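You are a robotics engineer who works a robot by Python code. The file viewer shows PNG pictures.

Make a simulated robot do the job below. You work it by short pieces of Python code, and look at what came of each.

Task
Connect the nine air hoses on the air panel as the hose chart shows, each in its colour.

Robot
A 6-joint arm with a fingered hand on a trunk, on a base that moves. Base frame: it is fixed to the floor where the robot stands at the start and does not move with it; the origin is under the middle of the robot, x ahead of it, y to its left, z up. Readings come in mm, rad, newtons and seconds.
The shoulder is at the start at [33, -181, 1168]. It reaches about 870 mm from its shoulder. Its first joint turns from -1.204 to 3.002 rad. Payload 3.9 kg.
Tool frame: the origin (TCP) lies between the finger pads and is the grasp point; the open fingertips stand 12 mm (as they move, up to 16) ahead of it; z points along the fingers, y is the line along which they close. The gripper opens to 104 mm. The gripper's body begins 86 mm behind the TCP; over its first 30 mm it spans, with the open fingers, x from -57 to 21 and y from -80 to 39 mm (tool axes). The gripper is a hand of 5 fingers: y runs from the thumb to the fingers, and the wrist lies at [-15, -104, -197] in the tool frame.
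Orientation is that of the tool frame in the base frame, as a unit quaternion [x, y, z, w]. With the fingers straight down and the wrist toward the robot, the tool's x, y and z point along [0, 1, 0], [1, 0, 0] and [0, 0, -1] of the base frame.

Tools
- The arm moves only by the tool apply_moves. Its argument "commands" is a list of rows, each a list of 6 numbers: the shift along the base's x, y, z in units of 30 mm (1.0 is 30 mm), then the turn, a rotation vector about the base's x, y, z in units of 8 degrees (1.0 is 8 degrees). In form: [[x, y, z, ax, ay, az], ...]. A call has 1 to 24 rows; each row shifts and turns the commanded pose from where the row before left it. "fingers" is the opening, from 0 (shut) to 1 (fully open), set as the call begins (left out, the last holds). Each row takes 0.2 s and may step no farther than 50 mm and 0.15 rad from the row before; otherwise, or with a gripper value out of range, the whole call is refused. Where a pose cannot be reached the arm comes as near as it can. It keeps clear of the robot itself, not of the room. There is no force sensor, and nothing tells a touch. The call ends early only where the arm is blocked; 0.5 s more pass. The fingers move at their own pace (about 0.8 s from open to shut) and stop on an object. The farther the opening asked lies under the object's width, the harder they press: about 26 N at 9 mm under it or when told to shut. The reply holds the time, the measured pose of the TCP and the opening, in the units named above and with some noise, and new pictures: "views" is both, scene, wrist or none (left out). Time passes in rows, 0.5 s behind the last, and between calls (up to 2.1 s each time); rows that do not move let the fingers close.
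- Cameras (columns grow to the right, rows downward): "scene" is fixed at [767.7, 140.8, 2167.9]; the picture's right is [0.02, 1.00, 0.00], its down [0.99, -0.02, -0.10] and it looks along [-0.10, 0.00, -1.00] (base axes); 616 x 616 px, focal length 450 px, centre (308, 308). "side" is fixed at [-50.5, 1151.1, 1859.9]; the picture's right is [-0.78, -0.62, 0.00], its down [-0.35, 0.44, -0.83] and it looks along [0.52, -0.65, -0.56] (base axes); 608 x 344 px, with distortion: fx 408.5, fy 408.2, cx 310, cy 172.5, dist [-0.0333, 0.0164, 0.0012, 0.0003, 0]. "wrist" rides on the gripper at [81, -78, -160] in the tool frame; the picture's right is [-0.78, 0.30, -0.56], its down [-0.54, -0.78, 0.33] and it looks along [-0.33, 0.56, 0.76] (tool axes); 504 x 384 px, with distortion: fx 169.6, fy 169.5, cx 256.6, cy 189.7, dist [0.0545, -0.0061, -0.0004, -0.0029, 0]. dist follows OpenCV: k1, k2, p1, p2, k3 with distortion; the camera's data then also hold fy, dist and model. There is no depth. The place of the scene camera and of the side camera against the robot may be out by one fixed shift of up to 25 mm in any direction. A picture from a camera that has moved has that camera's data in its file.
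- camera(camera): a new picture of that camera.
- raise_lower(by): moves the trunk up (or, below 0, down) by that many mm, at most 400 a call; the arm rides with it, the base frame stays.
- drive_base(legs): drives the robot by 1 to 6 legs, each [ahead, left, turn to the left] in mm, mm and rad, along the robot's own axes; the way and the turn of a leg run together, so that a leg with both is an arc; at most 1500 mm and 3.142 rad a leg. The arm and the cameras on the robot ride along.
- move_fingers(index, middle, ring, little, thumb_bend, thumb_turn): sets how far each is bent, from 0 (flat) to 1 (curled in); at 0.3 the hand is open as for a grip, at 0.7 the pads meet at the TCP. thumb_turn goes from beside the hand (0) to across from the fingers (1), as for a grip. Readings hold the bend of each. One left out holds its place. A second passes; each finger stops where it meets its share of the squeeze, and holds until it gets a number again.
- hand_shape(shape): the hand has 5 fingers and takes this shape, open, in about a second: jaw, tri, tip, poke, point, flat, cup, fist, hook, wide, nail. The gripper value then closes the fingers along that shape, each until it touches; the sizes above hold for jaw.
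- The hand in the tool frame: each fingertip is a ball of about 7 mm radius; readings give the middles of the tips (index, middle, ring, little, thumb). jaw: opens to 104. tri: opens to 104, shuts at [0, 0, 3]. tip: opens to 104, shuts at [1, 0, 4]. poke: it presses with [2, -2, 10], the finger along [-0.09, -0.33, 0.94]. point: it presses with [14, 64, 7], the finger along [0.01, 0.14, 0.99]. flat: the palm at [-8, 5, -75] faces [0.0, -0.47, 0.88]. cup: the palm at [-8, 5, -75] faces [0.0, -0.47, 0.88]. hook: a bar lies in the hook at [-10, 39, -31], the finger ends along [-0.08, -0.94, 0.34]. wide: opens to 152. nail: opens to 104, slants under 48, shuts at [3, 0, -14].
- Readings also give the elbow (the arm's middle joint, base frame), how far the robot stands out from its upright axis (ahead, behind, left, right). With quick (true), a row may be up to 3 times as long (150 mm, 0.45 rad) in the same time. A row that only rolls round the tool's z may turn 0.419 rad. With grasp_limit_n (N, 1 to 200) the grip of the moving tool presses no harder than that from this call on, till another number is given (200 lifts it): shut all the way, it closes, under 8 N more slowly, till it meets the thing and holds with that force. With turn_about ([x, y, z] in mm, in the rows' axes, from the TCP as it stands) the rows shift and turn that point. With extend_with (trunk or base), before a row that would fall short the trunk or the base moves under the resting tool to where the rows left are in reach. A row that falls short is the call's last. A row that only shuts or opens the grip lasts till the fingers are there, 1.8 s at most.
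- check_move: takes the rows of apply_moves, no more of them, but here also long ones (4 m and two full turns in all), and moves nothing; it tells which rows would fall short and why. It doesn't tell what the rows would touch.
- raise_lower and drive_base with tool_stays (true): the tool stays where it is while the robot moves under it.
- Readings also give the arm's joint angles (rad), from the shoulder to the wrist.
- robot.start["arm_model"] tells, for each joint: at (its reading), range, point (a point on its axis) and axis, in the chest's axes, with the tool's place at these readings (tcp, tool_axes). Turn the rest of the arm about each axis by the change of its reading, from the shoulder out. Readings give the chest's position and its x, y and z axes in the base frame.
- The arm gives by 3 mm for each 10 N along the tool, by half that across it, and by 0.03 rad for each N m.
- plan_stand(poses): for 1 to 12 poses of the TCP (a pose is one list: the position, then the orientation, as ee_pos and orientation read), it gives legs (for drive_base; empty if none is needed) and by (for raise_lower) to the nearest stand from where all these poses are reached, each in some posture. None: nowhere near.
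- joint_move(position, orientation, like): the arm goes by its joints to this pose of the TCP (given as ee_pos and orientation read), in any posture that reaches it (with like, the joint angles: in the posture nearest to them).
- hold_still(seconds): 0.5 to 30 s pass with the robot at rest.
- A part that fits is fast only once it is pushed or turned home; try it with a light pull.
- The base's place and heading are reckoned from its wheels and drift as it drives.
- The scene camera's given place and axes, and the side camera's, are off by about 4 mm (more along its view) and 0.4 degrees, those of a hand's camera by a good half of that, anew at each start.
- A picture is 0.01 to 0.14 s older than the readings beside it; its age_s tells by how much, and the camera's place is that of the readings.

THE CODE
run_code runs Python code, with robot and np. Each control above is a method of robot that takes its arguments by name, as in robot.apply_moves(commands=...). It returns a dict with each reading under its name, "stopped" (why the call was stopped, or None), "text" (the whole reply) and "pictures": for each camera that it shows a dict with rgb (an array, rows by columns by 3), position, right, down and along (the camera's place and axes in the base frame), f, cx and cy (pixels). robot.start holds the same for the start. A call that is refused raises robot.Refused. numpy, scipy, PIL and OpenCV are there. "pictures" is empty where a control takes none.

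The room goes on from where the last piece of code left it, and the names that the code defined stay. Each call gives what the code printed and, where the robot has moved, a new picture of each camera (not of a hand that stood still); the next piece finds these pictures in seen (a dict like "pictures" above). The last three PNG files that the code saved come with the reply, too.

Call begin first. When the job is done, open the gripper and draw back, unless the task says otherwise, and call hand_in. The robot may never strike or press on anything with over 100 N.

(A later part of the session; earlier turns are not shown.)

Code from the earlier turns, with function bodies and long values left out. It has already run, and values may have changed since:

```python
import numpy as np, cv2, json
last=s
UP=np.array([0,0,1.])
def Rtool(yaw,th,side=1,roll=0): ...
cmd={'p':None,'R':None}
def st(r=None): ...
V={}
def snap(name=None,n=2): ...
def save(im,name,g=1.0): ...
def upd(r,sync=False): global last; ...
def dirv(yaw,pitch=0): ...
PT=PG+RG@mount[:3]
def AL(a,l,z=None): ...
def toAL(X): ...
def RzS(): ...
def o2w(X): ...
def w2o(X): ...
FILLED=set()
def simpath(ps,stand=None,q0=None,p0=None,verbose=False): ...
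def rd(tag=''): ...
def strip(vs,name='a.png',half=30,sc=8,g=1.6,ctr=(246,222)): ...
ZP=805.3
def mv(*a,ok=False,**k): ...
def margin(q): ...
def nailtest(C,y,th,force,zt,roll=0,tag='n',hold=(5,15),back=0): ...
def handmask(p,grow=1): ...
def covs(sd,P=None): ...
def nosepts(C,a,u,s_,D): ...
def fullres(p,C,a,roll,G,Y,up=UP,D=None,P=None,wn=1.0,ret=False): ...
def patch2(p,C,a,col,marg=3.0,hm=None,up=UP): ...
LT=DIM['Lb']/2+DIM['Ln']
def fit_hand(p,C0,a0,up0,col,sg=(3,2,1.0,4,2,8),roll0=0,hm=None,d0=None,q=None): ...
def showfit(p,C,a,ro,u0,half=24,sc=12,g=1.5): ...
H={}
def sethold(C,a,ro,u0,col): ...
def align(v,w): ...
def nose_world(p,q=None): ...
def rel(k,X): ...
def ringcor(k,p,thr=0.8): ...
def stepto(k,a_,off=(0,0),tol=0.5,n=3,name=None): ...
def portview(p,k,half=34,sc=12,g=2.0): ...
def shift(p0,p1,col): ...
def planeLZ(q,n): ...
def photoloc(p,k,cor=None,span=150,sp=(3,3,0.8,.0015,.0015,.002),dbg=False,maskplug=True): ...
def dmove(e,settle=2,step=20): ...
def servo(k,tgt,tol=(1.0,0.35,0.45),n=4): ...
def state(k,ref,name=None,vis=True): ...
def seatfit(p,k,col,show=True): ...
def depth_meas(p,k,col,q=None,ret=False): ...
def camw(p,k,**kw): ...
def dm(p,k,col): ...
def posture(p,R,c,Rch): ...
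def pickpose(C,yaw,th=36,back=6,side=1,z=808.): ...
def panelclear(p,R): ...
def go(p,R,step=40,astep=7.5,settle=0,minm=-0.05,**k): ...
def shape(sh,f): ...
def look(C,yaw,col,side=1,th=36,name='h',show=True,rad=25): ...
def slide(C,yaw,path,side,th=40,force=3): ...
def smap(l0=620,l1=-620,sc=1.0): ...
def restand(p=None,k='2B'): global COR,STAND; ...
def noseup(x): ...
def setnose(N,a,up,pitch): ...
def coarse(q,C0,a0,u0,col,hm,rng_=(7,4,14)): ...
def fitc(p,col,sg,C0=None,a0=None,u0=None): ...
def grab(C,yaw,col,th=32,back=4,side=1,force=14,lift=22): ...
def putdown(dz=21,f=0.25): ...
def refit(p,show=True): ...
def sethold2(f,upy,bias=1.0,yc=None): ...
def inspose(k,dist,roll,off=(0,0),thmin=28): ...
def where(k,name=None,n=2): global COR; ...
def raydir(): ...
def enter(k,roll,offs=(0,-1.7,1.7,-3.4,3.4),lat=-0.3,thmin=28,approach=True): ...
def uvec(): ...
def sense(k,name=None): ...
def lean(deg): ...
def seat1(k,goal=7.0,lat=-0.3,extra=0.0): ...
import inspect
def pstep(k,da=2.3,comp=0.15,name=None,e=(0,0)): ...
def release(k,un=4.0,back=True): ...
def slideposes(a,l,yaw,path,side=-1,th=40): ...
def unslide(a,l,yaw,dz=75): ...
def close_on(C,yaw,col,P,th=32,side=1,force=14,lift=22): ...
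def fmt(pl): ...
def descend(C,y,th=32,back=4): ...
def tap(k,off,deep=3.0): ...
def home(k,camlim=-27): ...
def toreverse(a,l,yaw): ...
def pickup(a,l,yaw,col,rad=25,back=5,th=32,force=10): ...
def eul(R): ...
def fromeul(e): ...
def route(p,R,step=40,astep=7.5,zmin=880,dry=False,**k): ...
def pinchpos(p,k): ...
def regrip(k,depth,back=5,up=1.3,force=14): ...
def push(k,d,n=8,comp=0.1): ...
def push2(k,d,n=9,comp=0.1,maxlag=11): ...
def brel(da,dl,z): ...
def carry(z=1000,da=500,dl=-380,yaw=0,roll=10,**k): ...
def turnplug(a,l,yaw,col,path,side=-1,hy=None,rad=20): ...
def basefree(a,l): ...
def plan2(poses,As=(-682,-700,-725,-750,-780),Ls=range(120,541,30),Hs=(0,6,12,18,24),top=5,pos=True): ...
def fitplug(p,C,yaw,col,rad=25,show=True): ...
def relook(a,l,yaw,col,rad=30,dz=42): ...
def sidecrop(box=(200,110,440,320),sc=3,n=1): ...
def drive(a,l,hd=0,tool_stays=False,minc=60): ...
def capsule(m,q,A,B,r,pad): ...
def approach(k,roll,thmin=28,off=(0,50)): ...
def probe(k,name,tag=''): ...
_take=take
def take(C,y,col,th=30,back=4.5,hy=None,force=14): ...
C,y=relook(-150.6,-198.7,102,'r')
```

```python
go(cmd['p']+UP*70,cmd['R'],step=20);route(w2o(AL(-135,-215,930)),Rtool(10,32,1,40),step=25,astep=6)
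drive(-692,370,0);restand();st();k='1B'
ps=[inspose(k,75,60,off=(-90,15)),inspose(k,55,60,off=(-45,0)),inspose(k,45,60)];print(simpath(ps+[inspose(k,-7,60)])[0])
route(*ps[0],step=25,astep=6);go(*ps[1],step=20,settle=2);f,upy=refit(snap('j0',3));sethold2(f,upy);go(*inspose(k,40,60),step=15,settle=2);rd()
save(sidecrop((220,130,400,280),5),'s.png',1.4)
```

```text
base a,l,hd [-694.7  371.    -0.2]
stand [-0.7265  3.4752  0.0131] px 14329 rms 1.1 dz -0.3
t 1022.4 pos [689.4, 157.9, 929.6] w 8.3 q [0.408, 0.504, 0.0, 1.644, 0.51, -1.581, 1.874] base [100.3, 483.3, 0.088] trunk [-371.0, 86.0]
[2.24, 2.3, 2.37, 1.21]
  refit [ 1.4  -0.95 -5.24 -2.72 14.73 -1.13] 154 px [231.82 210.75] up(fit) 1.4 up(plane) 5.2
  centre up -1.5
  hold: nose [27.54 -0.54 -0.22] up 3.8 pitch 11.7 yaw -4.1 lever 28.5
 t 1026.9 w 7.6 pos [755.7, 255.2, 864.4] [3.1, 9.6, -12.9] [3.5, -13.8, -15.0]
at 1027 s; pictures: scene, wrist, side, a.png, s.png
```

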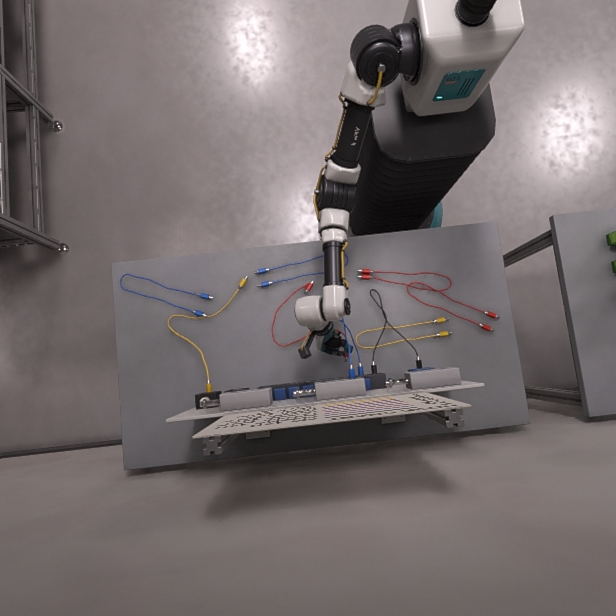

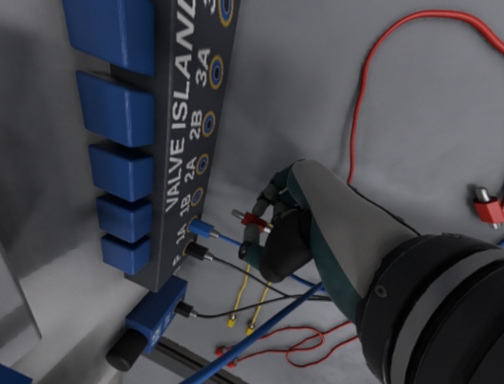

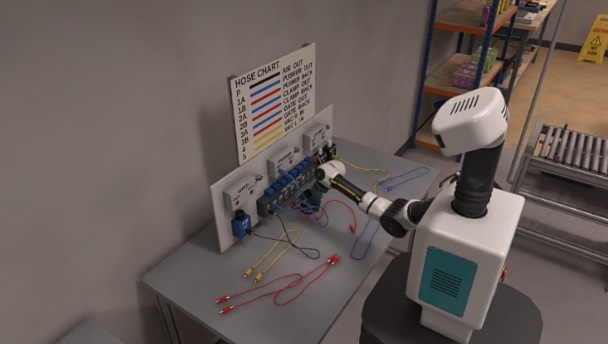

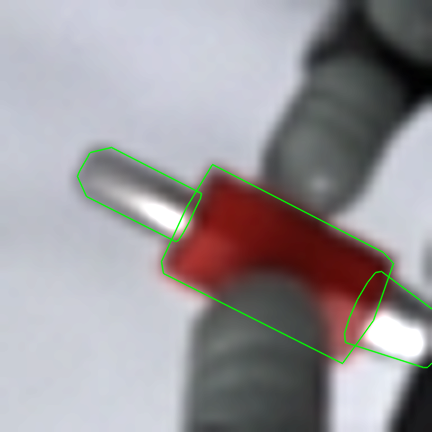

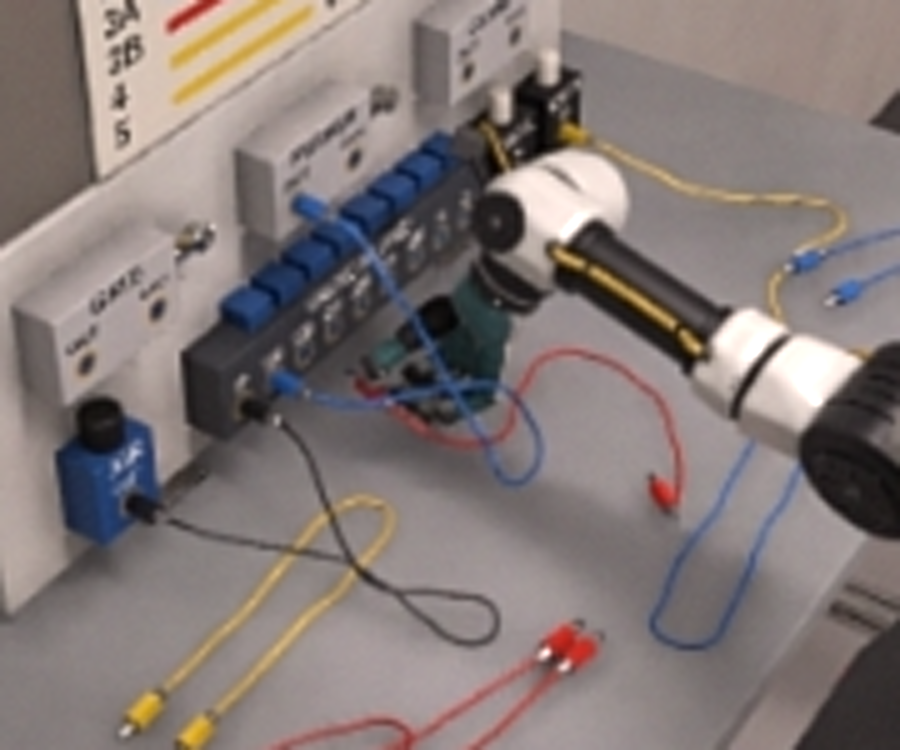

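```python
def seat2(k,goal=6.7):
    u=uvec();tot=(LT+3)*np.sin(np.radians(H['mis']));n=int(np.ceil(tot/1.7));d,dep,x,sh=probe(k,'s0');best=d;stall=0;wig=[1.5,-3.0,4.5,-6.0]
    for i in range(n):
        dmove((1.3,*(u*tot/n)),settle=1);H['ca']+=1.3;d,dep,x,sh=probe(k,'s1','lev')
        if d>=goal and dep>=goal-1: return True
    best=d
    for i in range(8):
        lag=H['ca']-d;da=float(np.clip(6.0-lag,0,2.4));e=np.zeros(2)
        if stall>=2 or (stall and da<0.8):
            if not wig: return False
            e=u*wig.pop(0);stall=0
        dmove((da,*(e+0.08*da)),settle=1);H['ca']+=da;d,dep,x,sh=probe(k,'s2','push' if not e.any() else 'wig')
        if d>=goal and dep>=goal-1.2: return True
        if np.linalg.norm(sh)>4.5: return False
        stall=stall+1 if d<best+0.4 else 0;best=max(best,d)
    return False
ok=enter(k,60,(0,-1.7,1.7,-3.4,3.4),lat=0,thmin=26);print(ok,H['mis'])
if ok: print(seat2(k))
snap('n0');strip(['j0','tp','n0'],ctr=(248,214),half=30,sc=6,g=1.6,name='b.png')
```

```text
tap [0. 0.] from [-3.84 -0.38  0.8 ] to [ 2.26 -0.4  -0.38] shift [0.2 0. ] 0.99 depth 2.1
True 7.719663157211946
   cmd 3.0 dm 2.34 dep 2.1 nose [ 2.3 -0.4 -0.3] pinch [-26.7  -3.1  -1.6] shift [0.2 0. ] w 8.5 cam -25
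  lev cmd 4.3 dm 2.68 dep 2.3 nose [ 3.2 -0.5  0.6] pinch [-25.7  -3.2  -0.7] shift [0.8 0.4] w 7.8 cam -24
  lev cmd 5.6 dm 3.1 dep 2.8 nose [ 4.  -1.5  0.5] pinch [-24.9  -4.3  -0.8] shift [1.  0.6] w 7.5 cam -23
  lev cmd 6.9 dm 3.97 dep 3.5 nose [ 5.4 -2.4  0.7] pinch [-23.5  -5.2  -0.6] shift [1.6 0.8] w 7.4 cam -22
  push cmd 9.3 dm 5.77 dep 5.5 nose [ 7.5 -2.7  1.2] pinch [-21.4  -5.4  -0.2] shift [1.6 1. ] w 7.5 cam -20
  push cmd 11.7 dm 6.29 dep 6.1 nose [ 8.3 -3.   0.8] pinch [-20.6  -5.9  -0.5] shift [1.8 1.2] w 7.5 cam -18
  push cmd 12.3 dm 6.25 dep 6.2 nose [ 8.4 -2.9  0.9] pinch [-20.6  -5.8  -0.3] shift [1.8 1.2] w 7.9 cam -18
  wig cmd 12.3 dm 6.28 dep 6.2 nose [ 8.9 -3.1  1.4] pinch [-20.   -5.9   0.2] shift [2.2 1.4] w 8.0 cam -18
  wig cmd 12.3 dm 6.37 dep 6.4 nose [ 9.3 -3.   1.5] pinch [-19.7  -5.8   0.1] shift [2.4 1.6] w 8.2 cam -18
  wig cmd 12.4 dm 6.82 dep 7.8 nose [10.9 -4.1  2.3] pinch [-18.8  -6.4   0.8] shift [2.6 1.6] w 8.2 cam -16
True
at 1038 s; pictures: scene, wrist, side, b.png
```

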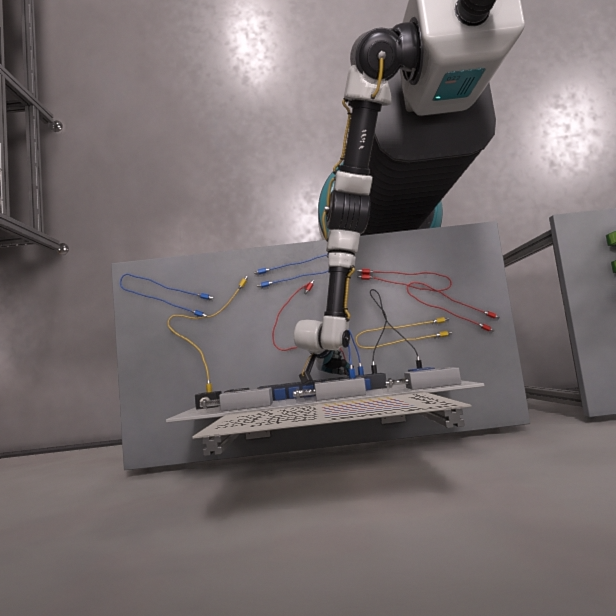

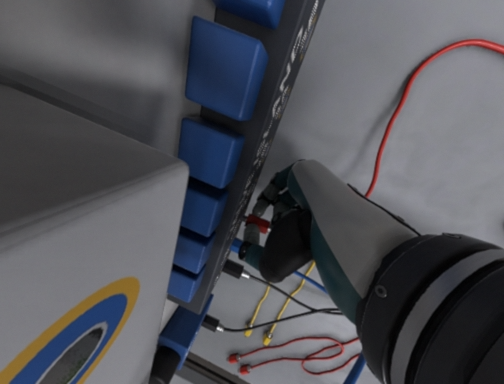

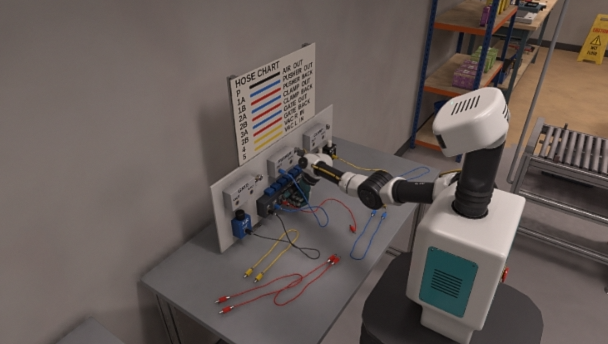

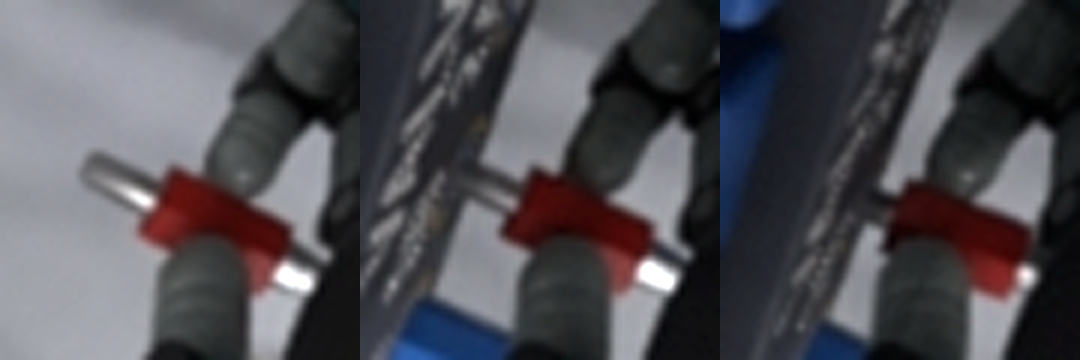

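```python
DOFF={'r':0.9,'b':0.3,'y':0.3,'k':0.3}
def push2(k,d,n=11,comp=0.08,maxlag=13.0):
    o=DOFF[H['col']];d=d+o;prev=d;names=[];H['ca']=d;homed=0
    for i in range(n):
        da=2.5 if prev<12.3 else 1.8;dmove((da,comp*da,comp*da),settle=1);H['ca']+=da;p=snap('s%d'%i);names.append('s%d'%i)
        x=pinchpos(p,k);d=round(dm(p,k,H['col'])+o,2);ft=last['fingertips']
        print('  cmd',round(H['ca'],1),'dm',d,'pinch',x.round(1),'w',last['width'],ft[0][0],ft[4][0])
        if prev>12.8 and d>12.8 and d-prev<0.5 and H['ca']-d>8.0: strip(names[-3:],ctr=(245,218),sc=5,g=1.8);return True
        if H['ca']-d>maxlag or ft[0][0]>6.2 or last['width']<1: break
        prev=d
    strip(names[-3:],ctr=(245,218),sc=5,g=1.8);return False
def finish(k,lag=3.0):
    dmove((-lag,0,0),settle=1);mv(fingers=0.2,settle=3,quiet=True);p=snap('n0');print('open',pinchpos(p,k).round(1))
    d=regrip(k,7.3,back=20.8,up=0.2,force=6)
    if d<4.5 or last['width']<2.5 or last['width']>7.6: strip(['n0','d1','d2'],ctr=(245,215),half=36,sc=5,g=1.5);return False
    return push2(k,d)
print(finish(k))
```

```text
open [-18.4  -7.9   3.1]
regrip [-39.7   0.2   0.3] [-40.3   0.2   0.2] w 2.6 dm 8.21
  cmd 11.6 dm 9.25 pinch [-39.9   0.4  -0.4] w 3.0 3.6 4.0
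  cmd 14.1 dm 10.19 pinch [-38.6   0.7  -1.3] w 3.3 3.6 1.9
  cmd 16.6 dm 11.33 pinch [-36.3  -0.6  -0.4] w 3.6 3.6 1.9
  cmd 19.1 dm 14.33 pinch [-33.3  -0.4  -0.8] w 3.6 3.6 1.9
  cmd 20.9 dm 14.44 pinch [-32.8   0.1  -1. ] w 3.7 3.6 0.5
  cmd 22.7 dm 14.41 pinch [-32.3   0.   -1.3] w 3.5 3.6 0.5
True
at 1050 s; pictures: scene, wrist, side, a.png
```

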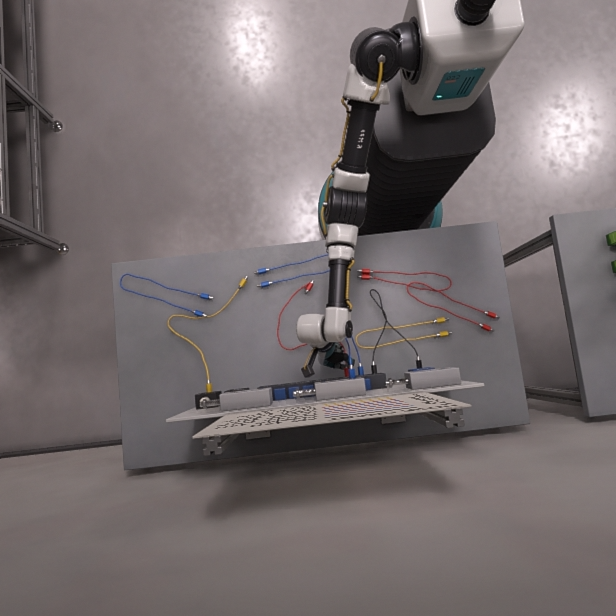

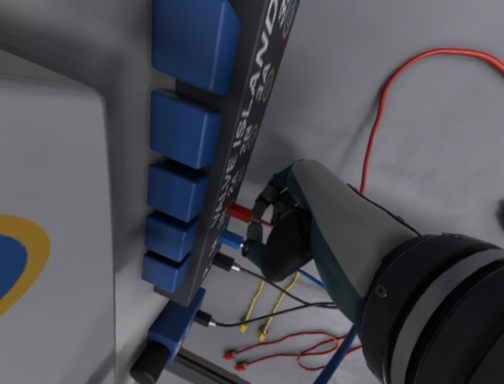

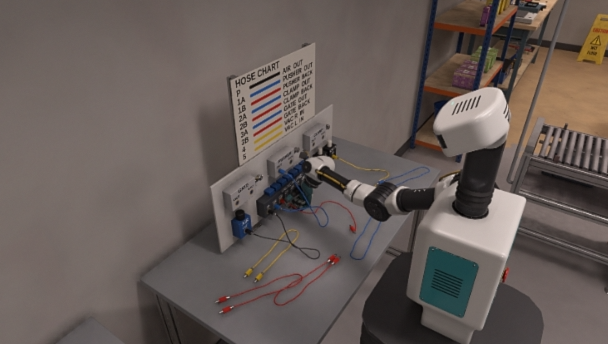

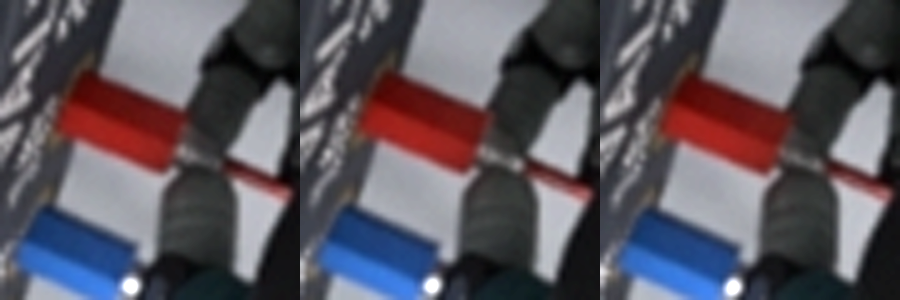

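```python
DOFF['r']=0.3
def release(k,un=7.0):
    u=uvec();dmove((-un,-0.08*un,-0.08*un),settle=1);mv(fingers=0.24,settle=3,quiet=True)
    dmove((-8,*(u*10)),settle=1);p=snap('r1');d1=dm(p,k,H['col']);dmove((-18,*(u*35)),settle=1);p=snap('r2',3);print('released dm',d1,dm(p,k,H['col']))
    FILLED.add(k);dmove((-25,*(u*55+np.array([0,20]))),settle=0,step=30)
release(k);route(w2o(AL(-150,-170,990)),Rtool(5,35,1,30));upd(robot.hold_still(seconds=0.5));smap(400,-450,1.2);save(sidecrop((220,130,400,280),4),'s.png',1.4)
```

```text
released dm 13.51 13.33
at 1057 s; pictures: scene, wrist, side, m.png, s.png
```

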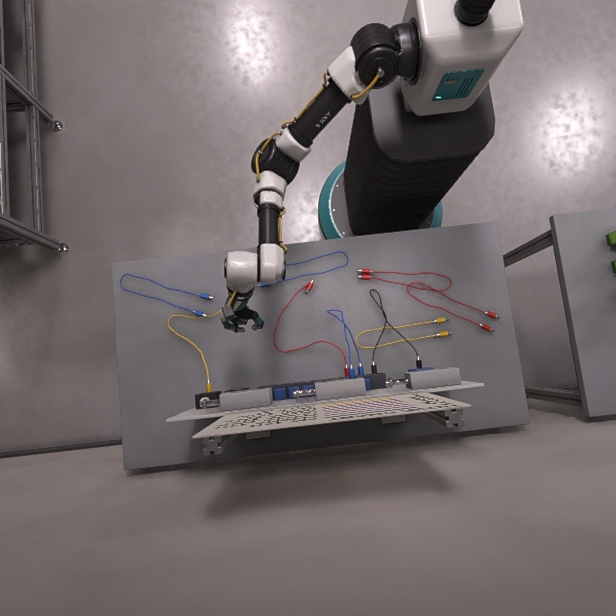

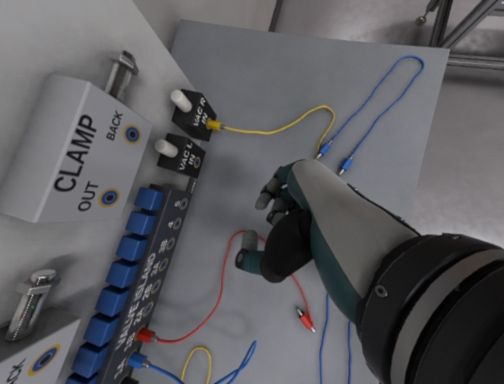

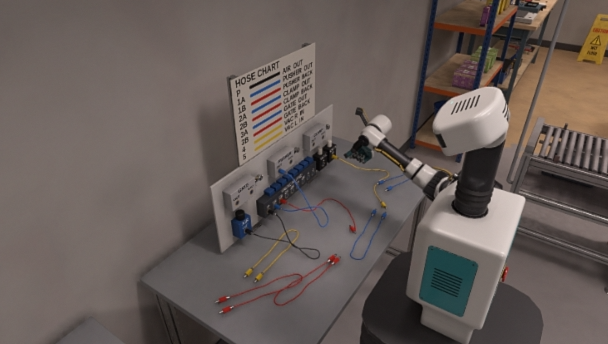

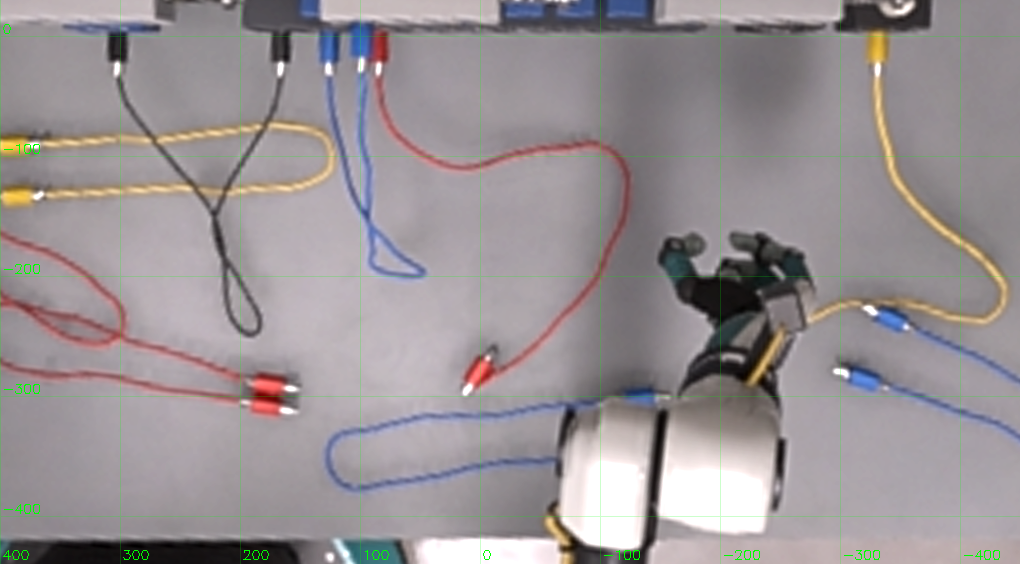

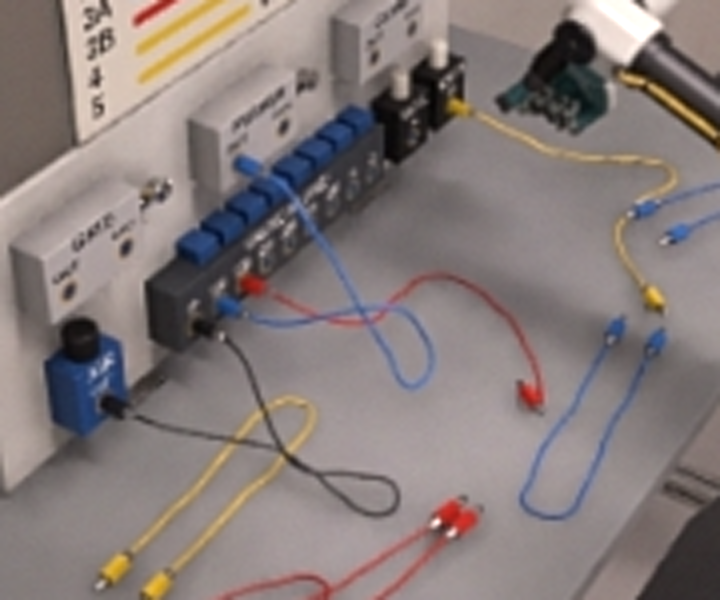

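```python
path=[(-275,12,10),(-270,22,55),(-262,25,105)]
for th in (40,28):
    ps=slideposes(-278,0,-27,path,side=1,th=th)
    print(th)
    for x in plan2(ps+[pickpose(AL(-262,25),105,30,5)],As=(-690,-730,-770,-810),Ls=range(240,501,40),Hs=(-10,0,10),top=3): print('  ',x)
for x in plan2([(o2w(a_),b_) for a_,b_ in [inspose('PB',d,22) for d in (100,-7)]],As=(-690,-730,-770,-810),Ls=range(240,501,40),Hs=(-10,0,10),top=4): print('PB',x)
```

```text
40
   (1.15, 1.34, -730, 440, 0, array([ 0.14,  0.15,  1.41, -0.77, -1.42,  2.45]))
   (1.09, 1.19, -770, 360, 10, array([ 0.14,  0.13,  1.42, -0.79, -1.56,  2.55]))
   (1.09, 1.14, -770, 400, 0, array([ 0.26,  0.04,  1.27, -0.87, -1.41,  2.47]))
28
   (1.15, 1.26, -690, 440, 0, array([ 0.11,  0.2 ,  1.55, -0.59, -1.62,  2.25]))
   (1.15, 1.6, -730, 440, 0, array([ 0.23,  0.17,  1.39, -0.62, -1.58,  2.25]))
   (1.15, 1.46, -770, 400, 0, array([ 0.36,  0.07,  1.24, -0.72, -1.56,  2.28]))
PB (1.12, 1.19, -690, 400, -10, array([ 0.71,  0.1 ,  1.48, -0.1 , -1.68,  1.51]))
PB (1.11, 1.18, -690, 400, 10, array([ 0.26,  0.83,  1.87,  0.47, -1.68,  2.06]))
PB (1.1, 1.47, -730, 440, 10, array([ 0.43,  0.78,  1.61,  0.43, -1.61,  1.89]))
PB (1.08, 1.13, -690, 440, 0, array([ 0.56,  0.49,  1.62,  0.22, -1.7 ,  1.69]))
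at 1057 s; pictures: none, as the robot has not moved
```

```python
drive(-735,430,0);restand();shape('tip',0.24)
C=w2o(AL(-278,0,ZP));R=Rtool(-20,36,1);route(C+UP*75-dirv(-20)*35,R);go(C+UP*50-dirv(-20)*35,R,settle=2);C,y=fitplug(snap('h',3),C,-27,'r')
```

```text
base a,l,hd [-737.1  428.1    0.2]
stand [-1.0282  3.1512  0.0121] px 17707 rms 0.87 dz 1.3
plug [-278.7   -4.1  805.3] yaw -27.1 -30.1 e 2.19 307
at 1065 s; pictures: scene, wrist, side, h.png
```

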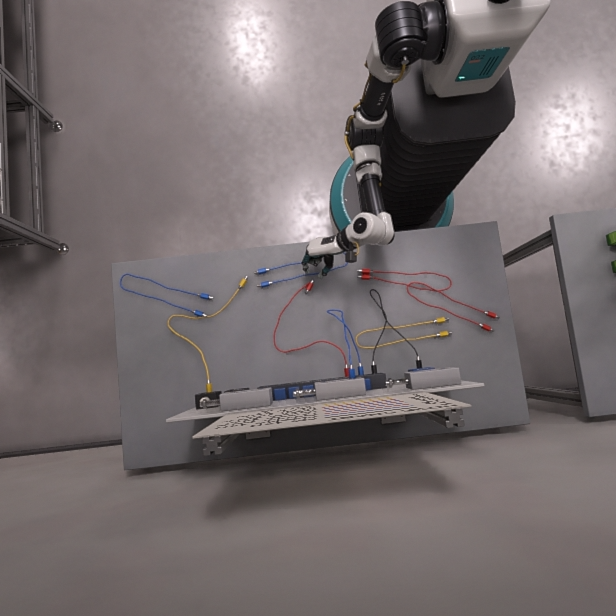

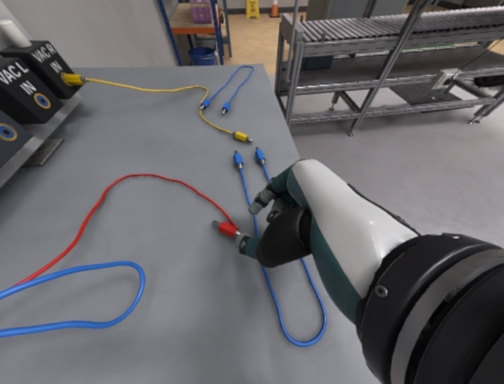

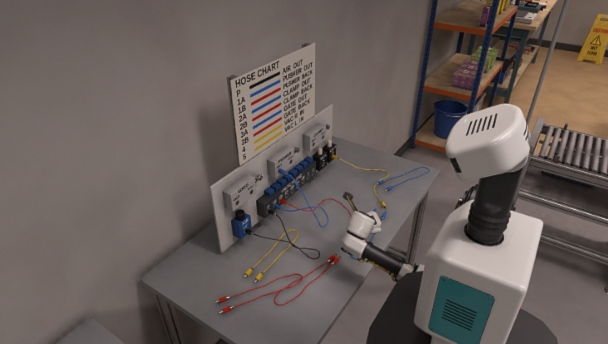

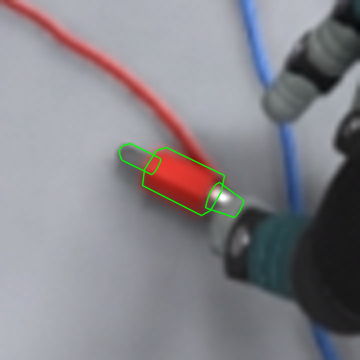

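```python
slide(C+dirv(y)*4,y,[(-274,6,10),(-270,20,60),(-264,32,115)],1,th=34);go(cmd['p']+UP*15,cmd['R'])
C,y=relook(-263,28,115,'r')
```

```text
slide widths 6.2 5.0
plug [-262.5   24.4  805.3] yaw 115.2 115.2 e 1.18 98
at 1089 s; pictures: scene, wrist, side, h.png
```

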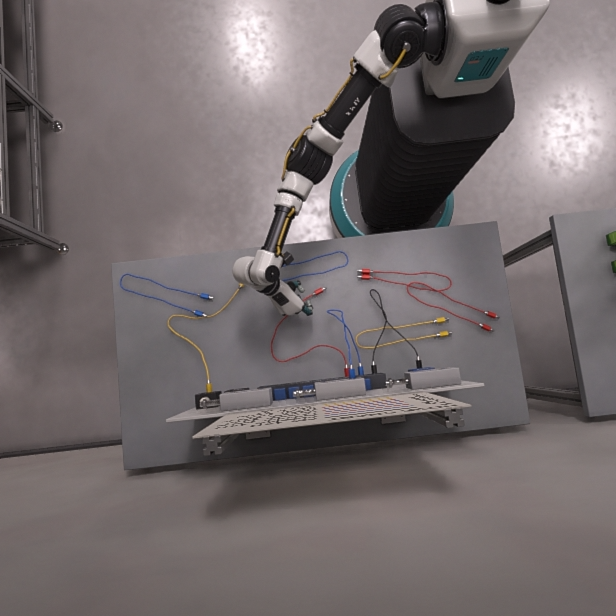

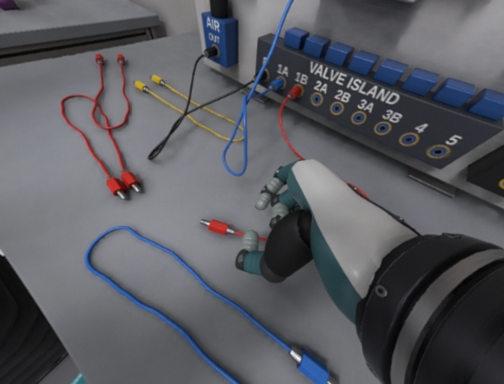

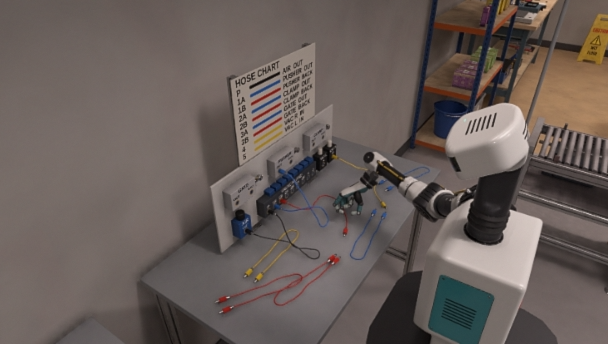

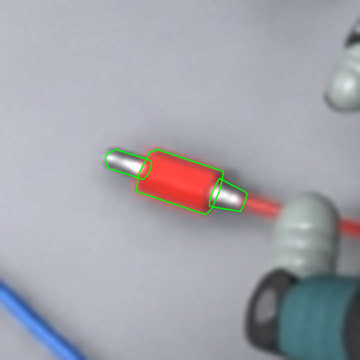

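```python
take(C,y,'r');k='PB'
go(cmd['p']+UP*70,cmd['R'],step=20);route(w2o(AL(-210,-40,1000)),Rtool(15,32,1,15),step=25,astep=6)
drive(-712,420,2);restand();print(simpath([inspose(k,110,22,off=(-20,0)),inspose(k,60,22),inspose(k,-7,22)])[0])
approach(k,22,off=(-20,0));rd()
```

```text
at 9 mm: moved [-0.1  0.7  0. ] yaw -0.8
touch z 808.6 back 5.2 lateral 1.1 yaw 0.1
widths 10.3 10.3 8.0
  open [ 0.37 -1.45 -3.47  0.52  0.93 -5.06] 137 held [ 0.26  0.65 -0.08 -1.44  0.55 -8.33] 104 nose up -3.1 0.2
  hold: nose [28.87 -2.8   0.89] up 3.2 pitch -0.4 yaw -1.9 lever 30.7
base a,l,hd [-710.   424.3    1.8]
stand [-0.7402  3.106   0.0106] px 15220 rms 1.12 dz 1.2
[1.21, 1.32, 1.62]
  refit [ 0.94 -0.94 -3.73 -0.98  6.3  -9.06] 131 px [229.52 211.4 ] up(fit) -0.9 up(plane) 1.6
  centre up -1.5
  hold: nose [28.4  -0.85  3.32] up 0.9 pitch 5.3 yaw -1.4 lever 31.2
 t 1109.2 w 8.0 pos [740.2, 174.1, 999.7] [2.9, 10.1, -13.6] [3.0, -13.9, -15.2]
at 1109 s; pictures: scene, wrist, side, a.png
```

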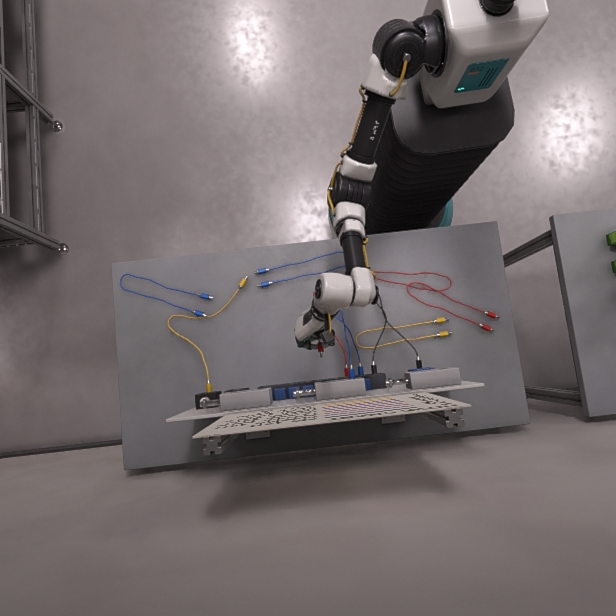

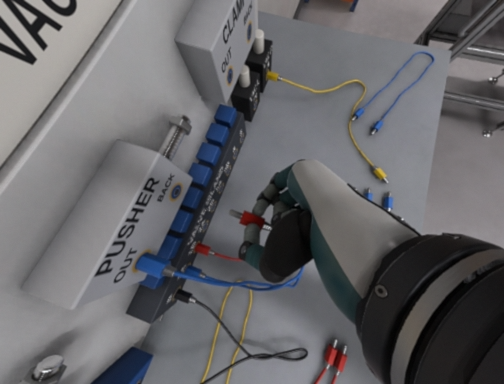

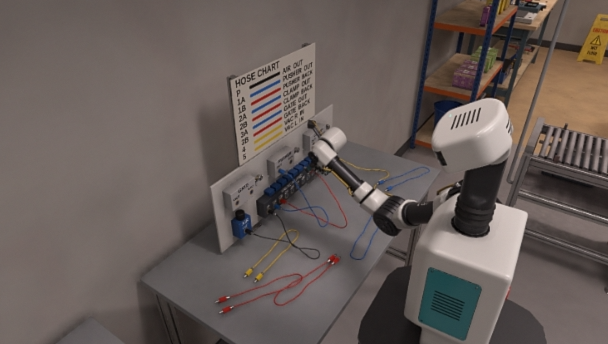

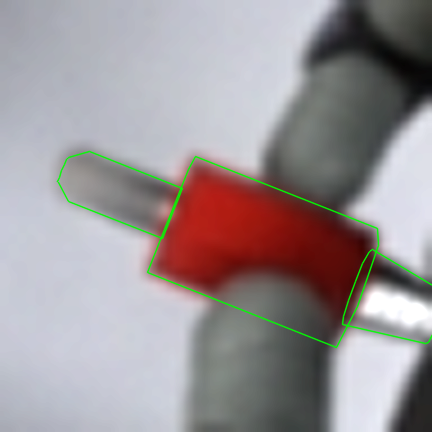

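```python
def seat2(k,goal=6.7):
    u=uvec();tot=(LT+3)*np.sin(np.radians(H['mis']));n=int(np.ceil(tot/1.7));d,dep,x,sh=probe(k,'s0');best=d;stall=0;wig=[1.5,-3.0,4.5,-6.0]
    for i in range(n):
        dmove((1.3,*(u*tot/n)),settle=1);H['ca']+=1.3;d,dep,x,sh=probe(k,'s1','lev')
        if d>=goal and dep>=goal-1: return True
    best=d
    for i in range(8):
        lag=H['ca']-d;da=float(np.clip(6.0-lag,0,2.4));e=np.zeros(2)
        if stall>=2 or (stall and da<0.8):
            if not wig: return False
            e=u*wig.pop(0);stall=0
        dmove((da,*(e+0.08*da)),settle=1);H['ca']+=da;d,dep,x,sh=probe(k,'s2','push' if not e.any() else 'wig')
        if (d>=goal and dep>=goal-1.2) or (min(d,dep)>=5.9 and H['ca']-d>4.5): return True
        if np.linalg.norm(sh)>4.5: return False
        stall=stall+1 if d<best+0.4 else 0;best=max(best,d)
    return False
def plugin(k,roll,thmin=26,offs=(0,-1.7,1.7,-3.4,3.4),lat=-0.2):
    if not enter(k,roll,offs,lat=lat,thmin=thmin): print('NO ENTRY');snap('n0');strip(['j0','n0'],ctr=(248,214),half=30,sc=6,g=1.6);return False
    if not seat2(k): print('NOT SEATED');snap('n0');strip(['j0','tp','n0'],ctr=(248,214),half=30,sc=6,g=1.6);return False
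    if not finish(k,lag=float(np.clip(H['ca']-7.3-2,0,3.5))): print('NOT HOME');return False
    release(k);return True
print(plugin(k,22))
```

```text
tap [-0.2  0. ] from [-3.89 -0.45 -1.16] to [ 0.65 -0.22 -1.69] shift [0.8 0.4] 1.0 depth -0.3
tap [-0.3 -1.7] from [-3.3  -0.65 -1.79] to [ 0.74 -0.89 -2.21] shift [ 1.2 -0.2] 0.99 depth -0.4
tap [-0.1  1.7] from [-3.15  0.85  0.7 ] to [ 1.17 -0.03  0.75] shift [0.2 0.2] 0.99 depth 0.9
tap [-0.3 -3.4] from [-2.96 -0.17 -3.12] to [ 2.53 -0.96 -3.09] shift [1.2 0.6] 0.98 depth 1.1
tap [-0.1  3.4] from [-3.33  0.29  3.31] to [ 1.98 -0.24  2.72] shift [0.4 0.2] 1.0 depth 1.5
   cmd 3.0 dm -0.44 dep 1.5 nose [ 2.  -0.2  2.7] pinch [-29.4  -3.    6.5] shift [0.4 0.2] w 7.4 cam -22
  lev cmd 4.3 dm -0.42 dep 1.7 nose [ 2.4 -0.7  2.9] pinch [-29.   -3.4   6.7] shift [0.6 0.4] w 6.5 cam -22
  push cmd 5.6 dm -0.66 dep 1.8 nose [ 2.9 -1.3  3.2] pinch [-28.7  -3.8   7.1] shift [1.  0.4] w 6.5 cam -22
  wig cmd 5.6 dm -0.7 dep 1.7 nose [ 3.4 -1.7  3.9] pinch [-28.   -4.4   7.7] shift [1.4 0.8] w 6.1 cam -21
  wig cmd 5.6 dm -0.33 dep 1.9 nose [ 3.6 -0.9  2.2] pinch [-27.7  -3.6   6. ] shift [1.4 1. ] w 6.6 cam -21
  wig cmd 5.7 dm -0.71 dep 1.7 nose [ 3.5 -1.6  4.8] pinch [-27.8  -4.3   8.5] shift [1.4 1. ] w 6.6 cam -21
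  wig cmd 5.7 dm 0.16 dep 2.6 nose [ 4.2 -0.4  1.4] pinch [-27.3  -3.2   5.1] shift [1.2 1. ] w 6.7 cam -21
  push cmd 6.2 dm 0.26 dep 2.6 nose [ 4.2 -0.4  1.3] pinch [-27.2  -3.1   5. ] shift [1.2 1.2] w 6.7 cam -21
NOT SEATED
False
at 1140 s; pictures: scene, wrist, side, a.png
```

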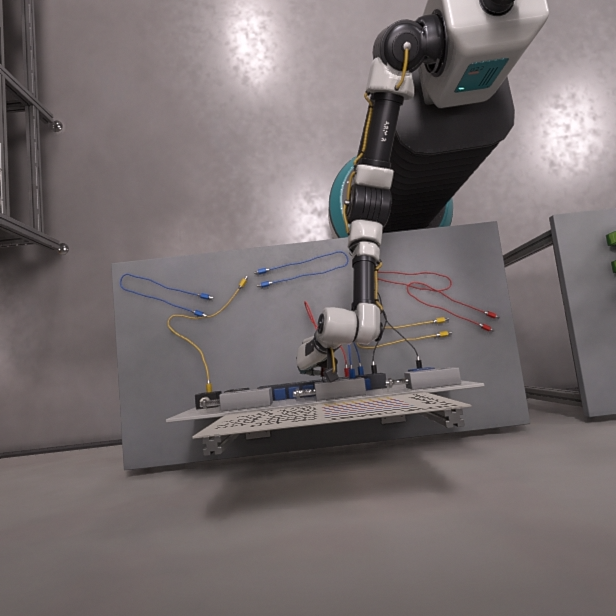

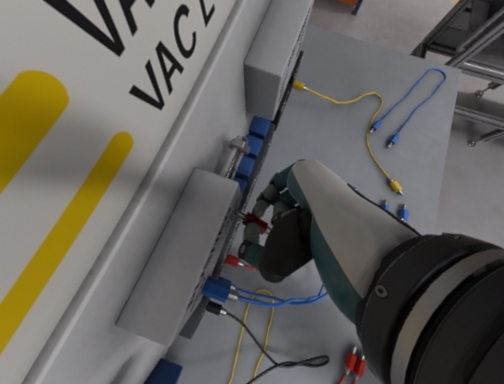

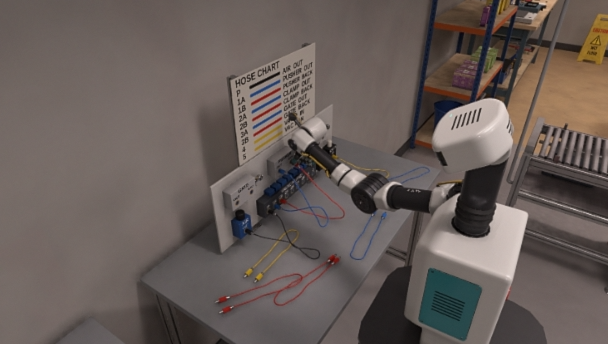

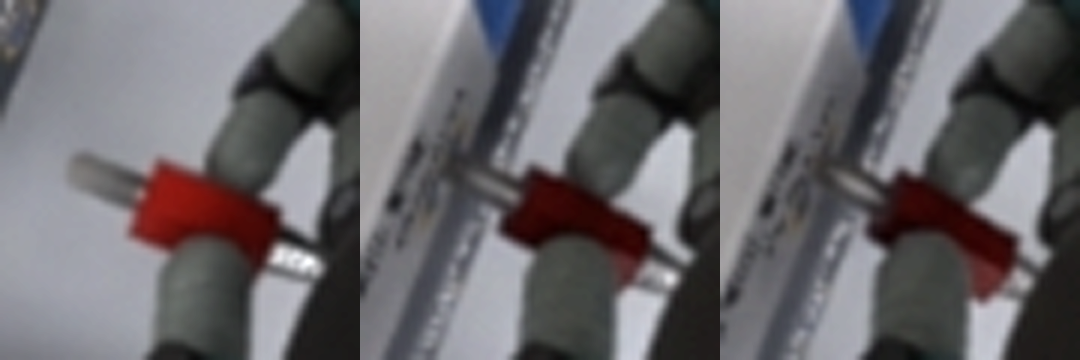

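```python
dmove((-8,0,0),settle=1,step=5);dmove((-35,0,0),settle=2);f,upy=refit(snap('j0',4));sethold2(f,upy);rd()
```

```text
refit [-1.77 -0.93 -6.34 -2.94 21.91 -1.82] 149 px [233.68 210.25] up(fit) 3.3 up(plane) 7.5
  centre up -1.5
  hold: nose [26.95 -0.46 -3.32] up 5.9 pitch 16.6 yaw -5.5 lever 26.5
 t 1142.2 w 6.2 pos [762.5, 176.4, 1004.6] [3.9, 8.9, -13.0] [4.3, -12.3, -15.4]
at 1142 s; pictures: scene, wrist, side, a.png
```

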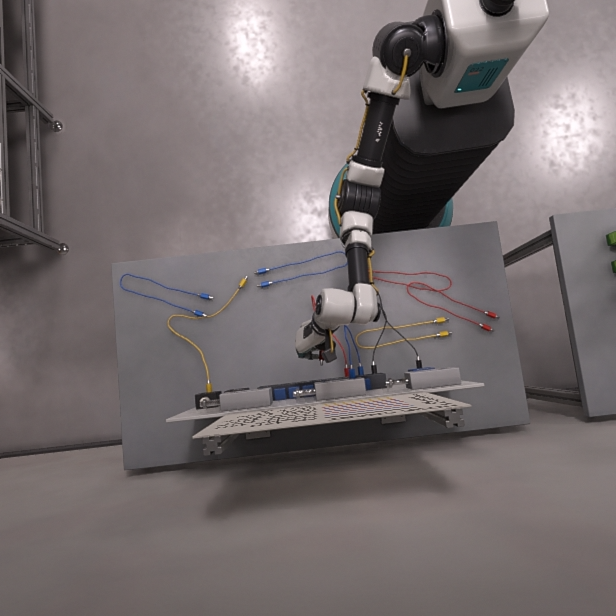

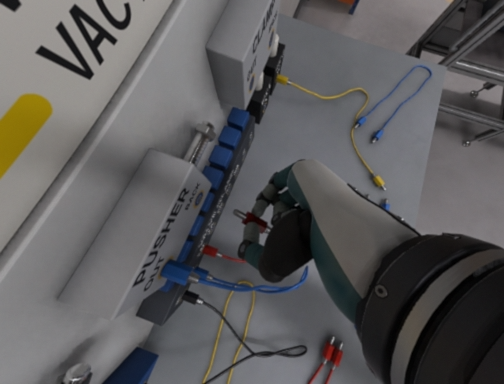

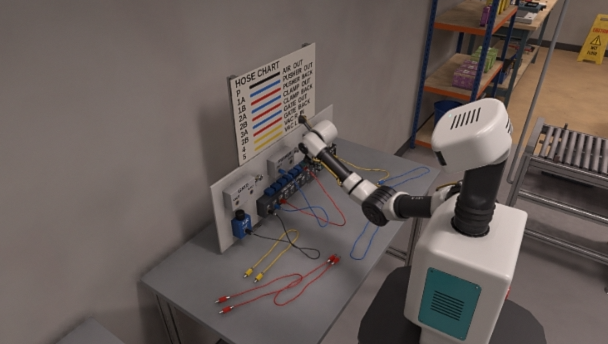

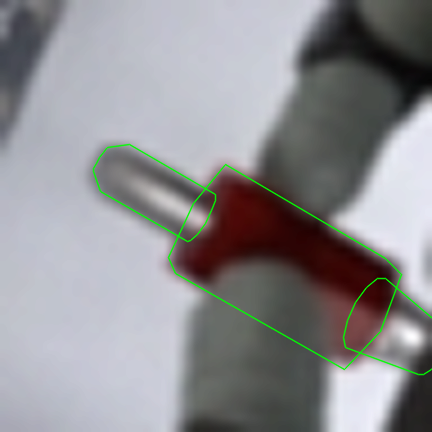

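```python
def enter(k,roll,offs=(0,1.7,-1.7,3.4,-3.4),lat=-0.2,thmin=26):
    H['k']=k;H['roll']=roll
    for i,o in enumerate(offs):
        go(*inspose(k,22,roll,thmin=thmin),step=15,settle=2);f,upy=refit(snap('j0',3),show=False);sethold2(f,upy)
        where(k);r,p=where(k);rv=raydir();off=np.array([-rv[1],rv[0]])*-lat+rv*o;dmove(np.array([-6,*off])-r)
        r0,p0=servo(k,(-3.0,*(off+np.array([0,0.3]))),tol=(1.2,0.45,0.45),n=4);d0=dm(p0,k,H['col']);d=3.0-r0[0]
        dmove((d,0,0),step=3,settle=1);r1,p1=where(k);sh,sc=shift(p0,p1,H['col']);d1=dm(p1,k,H['col']);dep=r1[0]-1.05*(sh@[0.94,0.34])
        print('tap',o,'from',r0.round(1),'to',r1.round(1),'shift',sh,'dep',round(dep,1),'dm',d0,d1,'w',last['width']);V['tp']=p1
        if last['width']<4: raise RuntimeError('grip lost')
        if d1>1.0 and dep>0.9: H.update(ref=p0,ca=3.0,hit=r1[1:].copy(),o=o);return True
        dmove((-d-2,0,0),step=5,settle=0)
    return False
_sh2=sethold2
def sethold2(f,upy,**k):
    import io,contextlib
    with contextlib.redirect_stdout(io.StringIO()): _sh2(f,upy,**k)
    print('   up',round(H['up'],1),'pitch',round(H['pitch'],1))
ok=enter(k,22,(0,1.7,-1.7,3.4),thmin=25);print(ok,H['mis']);strip(['j0','tp'],ctr=(245,212),half=30,sc=7,g=1.5)
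```

```text
refit [-1.63 -0.57 -5.67 -3.55 20.59 -2.08] 208 px [233.35 210.18] up(fit) 3.5 up(plane) 7.4
   up 5.9 pitch 16.6
tap 0 from [-2.7 -0.3 -0.1] to [ 2.5 -0.4  1.3] shift [0.2 0. ] dep 2.3 dm 13.85 2.59 w 6.8
True 11.601384724788588
at 1148 s; pictures: scene, wrist, side, a.png
```

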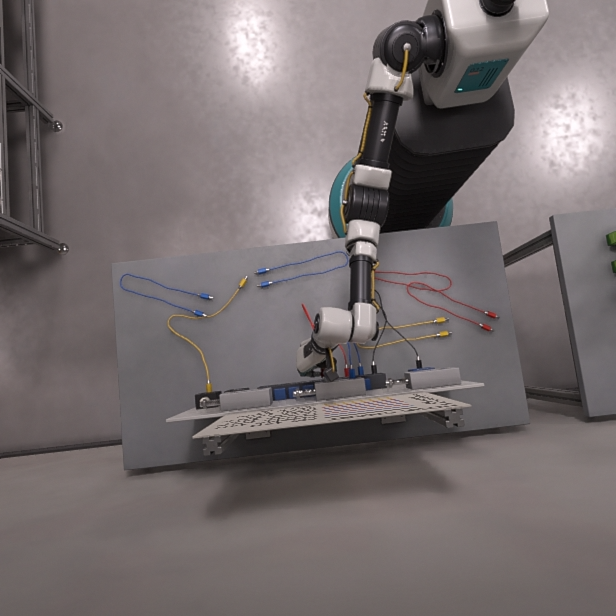

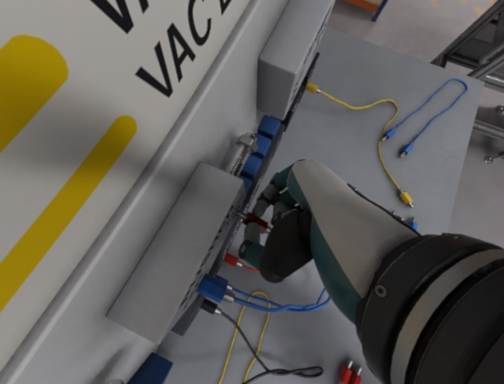

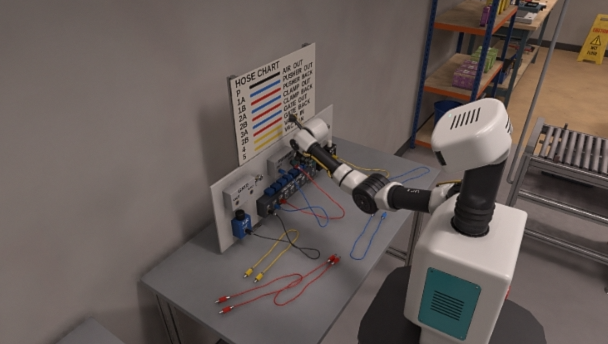

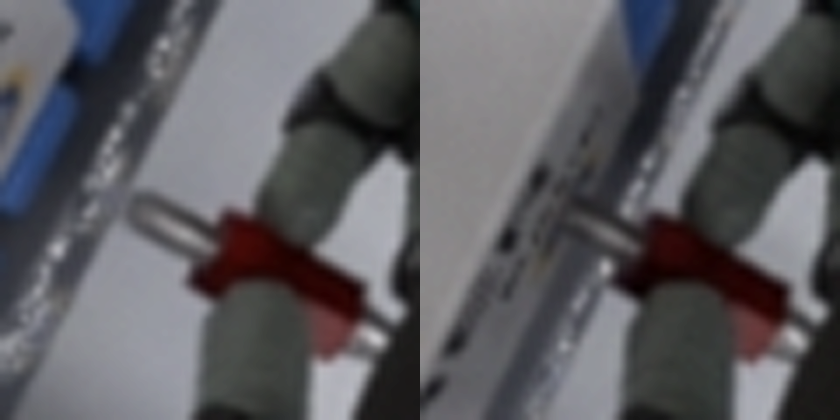

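```python
exec(inspect.getsource(depth_meas).replace("A_=np.arange(-42,0,0.1)","A_=np.arange(-48,0,0.1)").replace("m=(A_>-38)&(A_<-20)","m=(A_>-43)&(A_<-20)"))
ok=seat2(k);print(ok)
if ok:
    ok=finish(k,lag=float(np.clip(H['ca']-7.3-2,0,3.5)));print(ok)
    if ok: release(k)
else: snap('n0');strip(['tp','n0'],ctr=(248,214),half=30,sc=6,g=1.6)
```

```text
cmd 3.0 dm 2.4 dep 2.3 nose [ 2.6 -0.4  1.3] pinch [-24.8  -3.    0. ] shift [0.2 0.2] w 6.8 cam -21
  lev cmd 4.3 dm 2.58 dep 2.4 nose [ 3.6 -1.4  2.5] pinch [-23.8  -3.9   1.2] shift [0.6 1.6] w 6.3 cam -21
  lev cmd 5.6 dm 2.61 dep 2.6 nose [ 3.8 -1.7  3.5] pinch [-23.6  -4.1   2.2] shift [0.6 1.8] w 5.8 cam -19
  lev cmd 6.9 dm 2.98 dep 3.0 nose [ 4.8 -2.   4.1] pinch [-22.6  -4.4   2.8] shift [1.  2.2] w 5.8 cam -18
  lev cmd 8.2 dm 3.34 dep 3.5 nose [ 5.6 -2.5  5.4] pinch [-21.7  -5.    4.2] shift [1.2 2.6] w 5.8 cam -17
  push cmd 9.3 dm 3.58 dep 3.9 nose [ 6.3 -2.5  5.7] pinch [-21.1  -5.    4.4] shift [1.4 2.6] w 5.8 cam -17
  wig cmd 9.6 dm 4.79 dep 5.1 nose [ 7.7 -2.8  7. ] pinch [-19.7  -5.1   5.8] shift [1.6 2.8] w 5.7 cam -15
  push cmd 10.8 dm 6.97 dep 7.8 nose [ 9.9 -2.9  8.3] pinch [-17.7  -4.9   6.9] shift [1.4 2. ] w 4.9 cam -14
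True
open [-18.3  -5.1   5.3]
regrip [-39.9  -0.8   0.5] [-39.7  -0.7  -0.1] w 5.3 dm 6.57
  cmd 9.4 dm 6.8 pinch [-39.2  -1.4  -0.3] w 5.2 3.9 2.1
  cmd 11.9 dm 7.07 pinch [-38.4  -1.4  -0.7] w 5.3 3.9 2.1
  cmd 14.4 dm 9.0 pinch [-36.3  -2.    0.3] w 5.3 3.9 0.8
  cmd 16.9 dm 9.6 pinch [-35.3  -2.2  -0.1] w 5.2 3.9 0.8
  cmd 19.4 dm 13.44 pinch [-31.3  -2.4   0.2] w 5.3 3.9 0.8
  cmd 21.2 dm 13.62 pinch [-31.   -2.5   0.1] w 5.6 3.9 0.0
  cmd 23.0 dm 13.81 pinch [-30.3  -2.6   0.1] w 5.4 3.9 0.0
True
released dm 13.48 13.54
at 1173 s; pictures: scene, wrist, side, a.png
```

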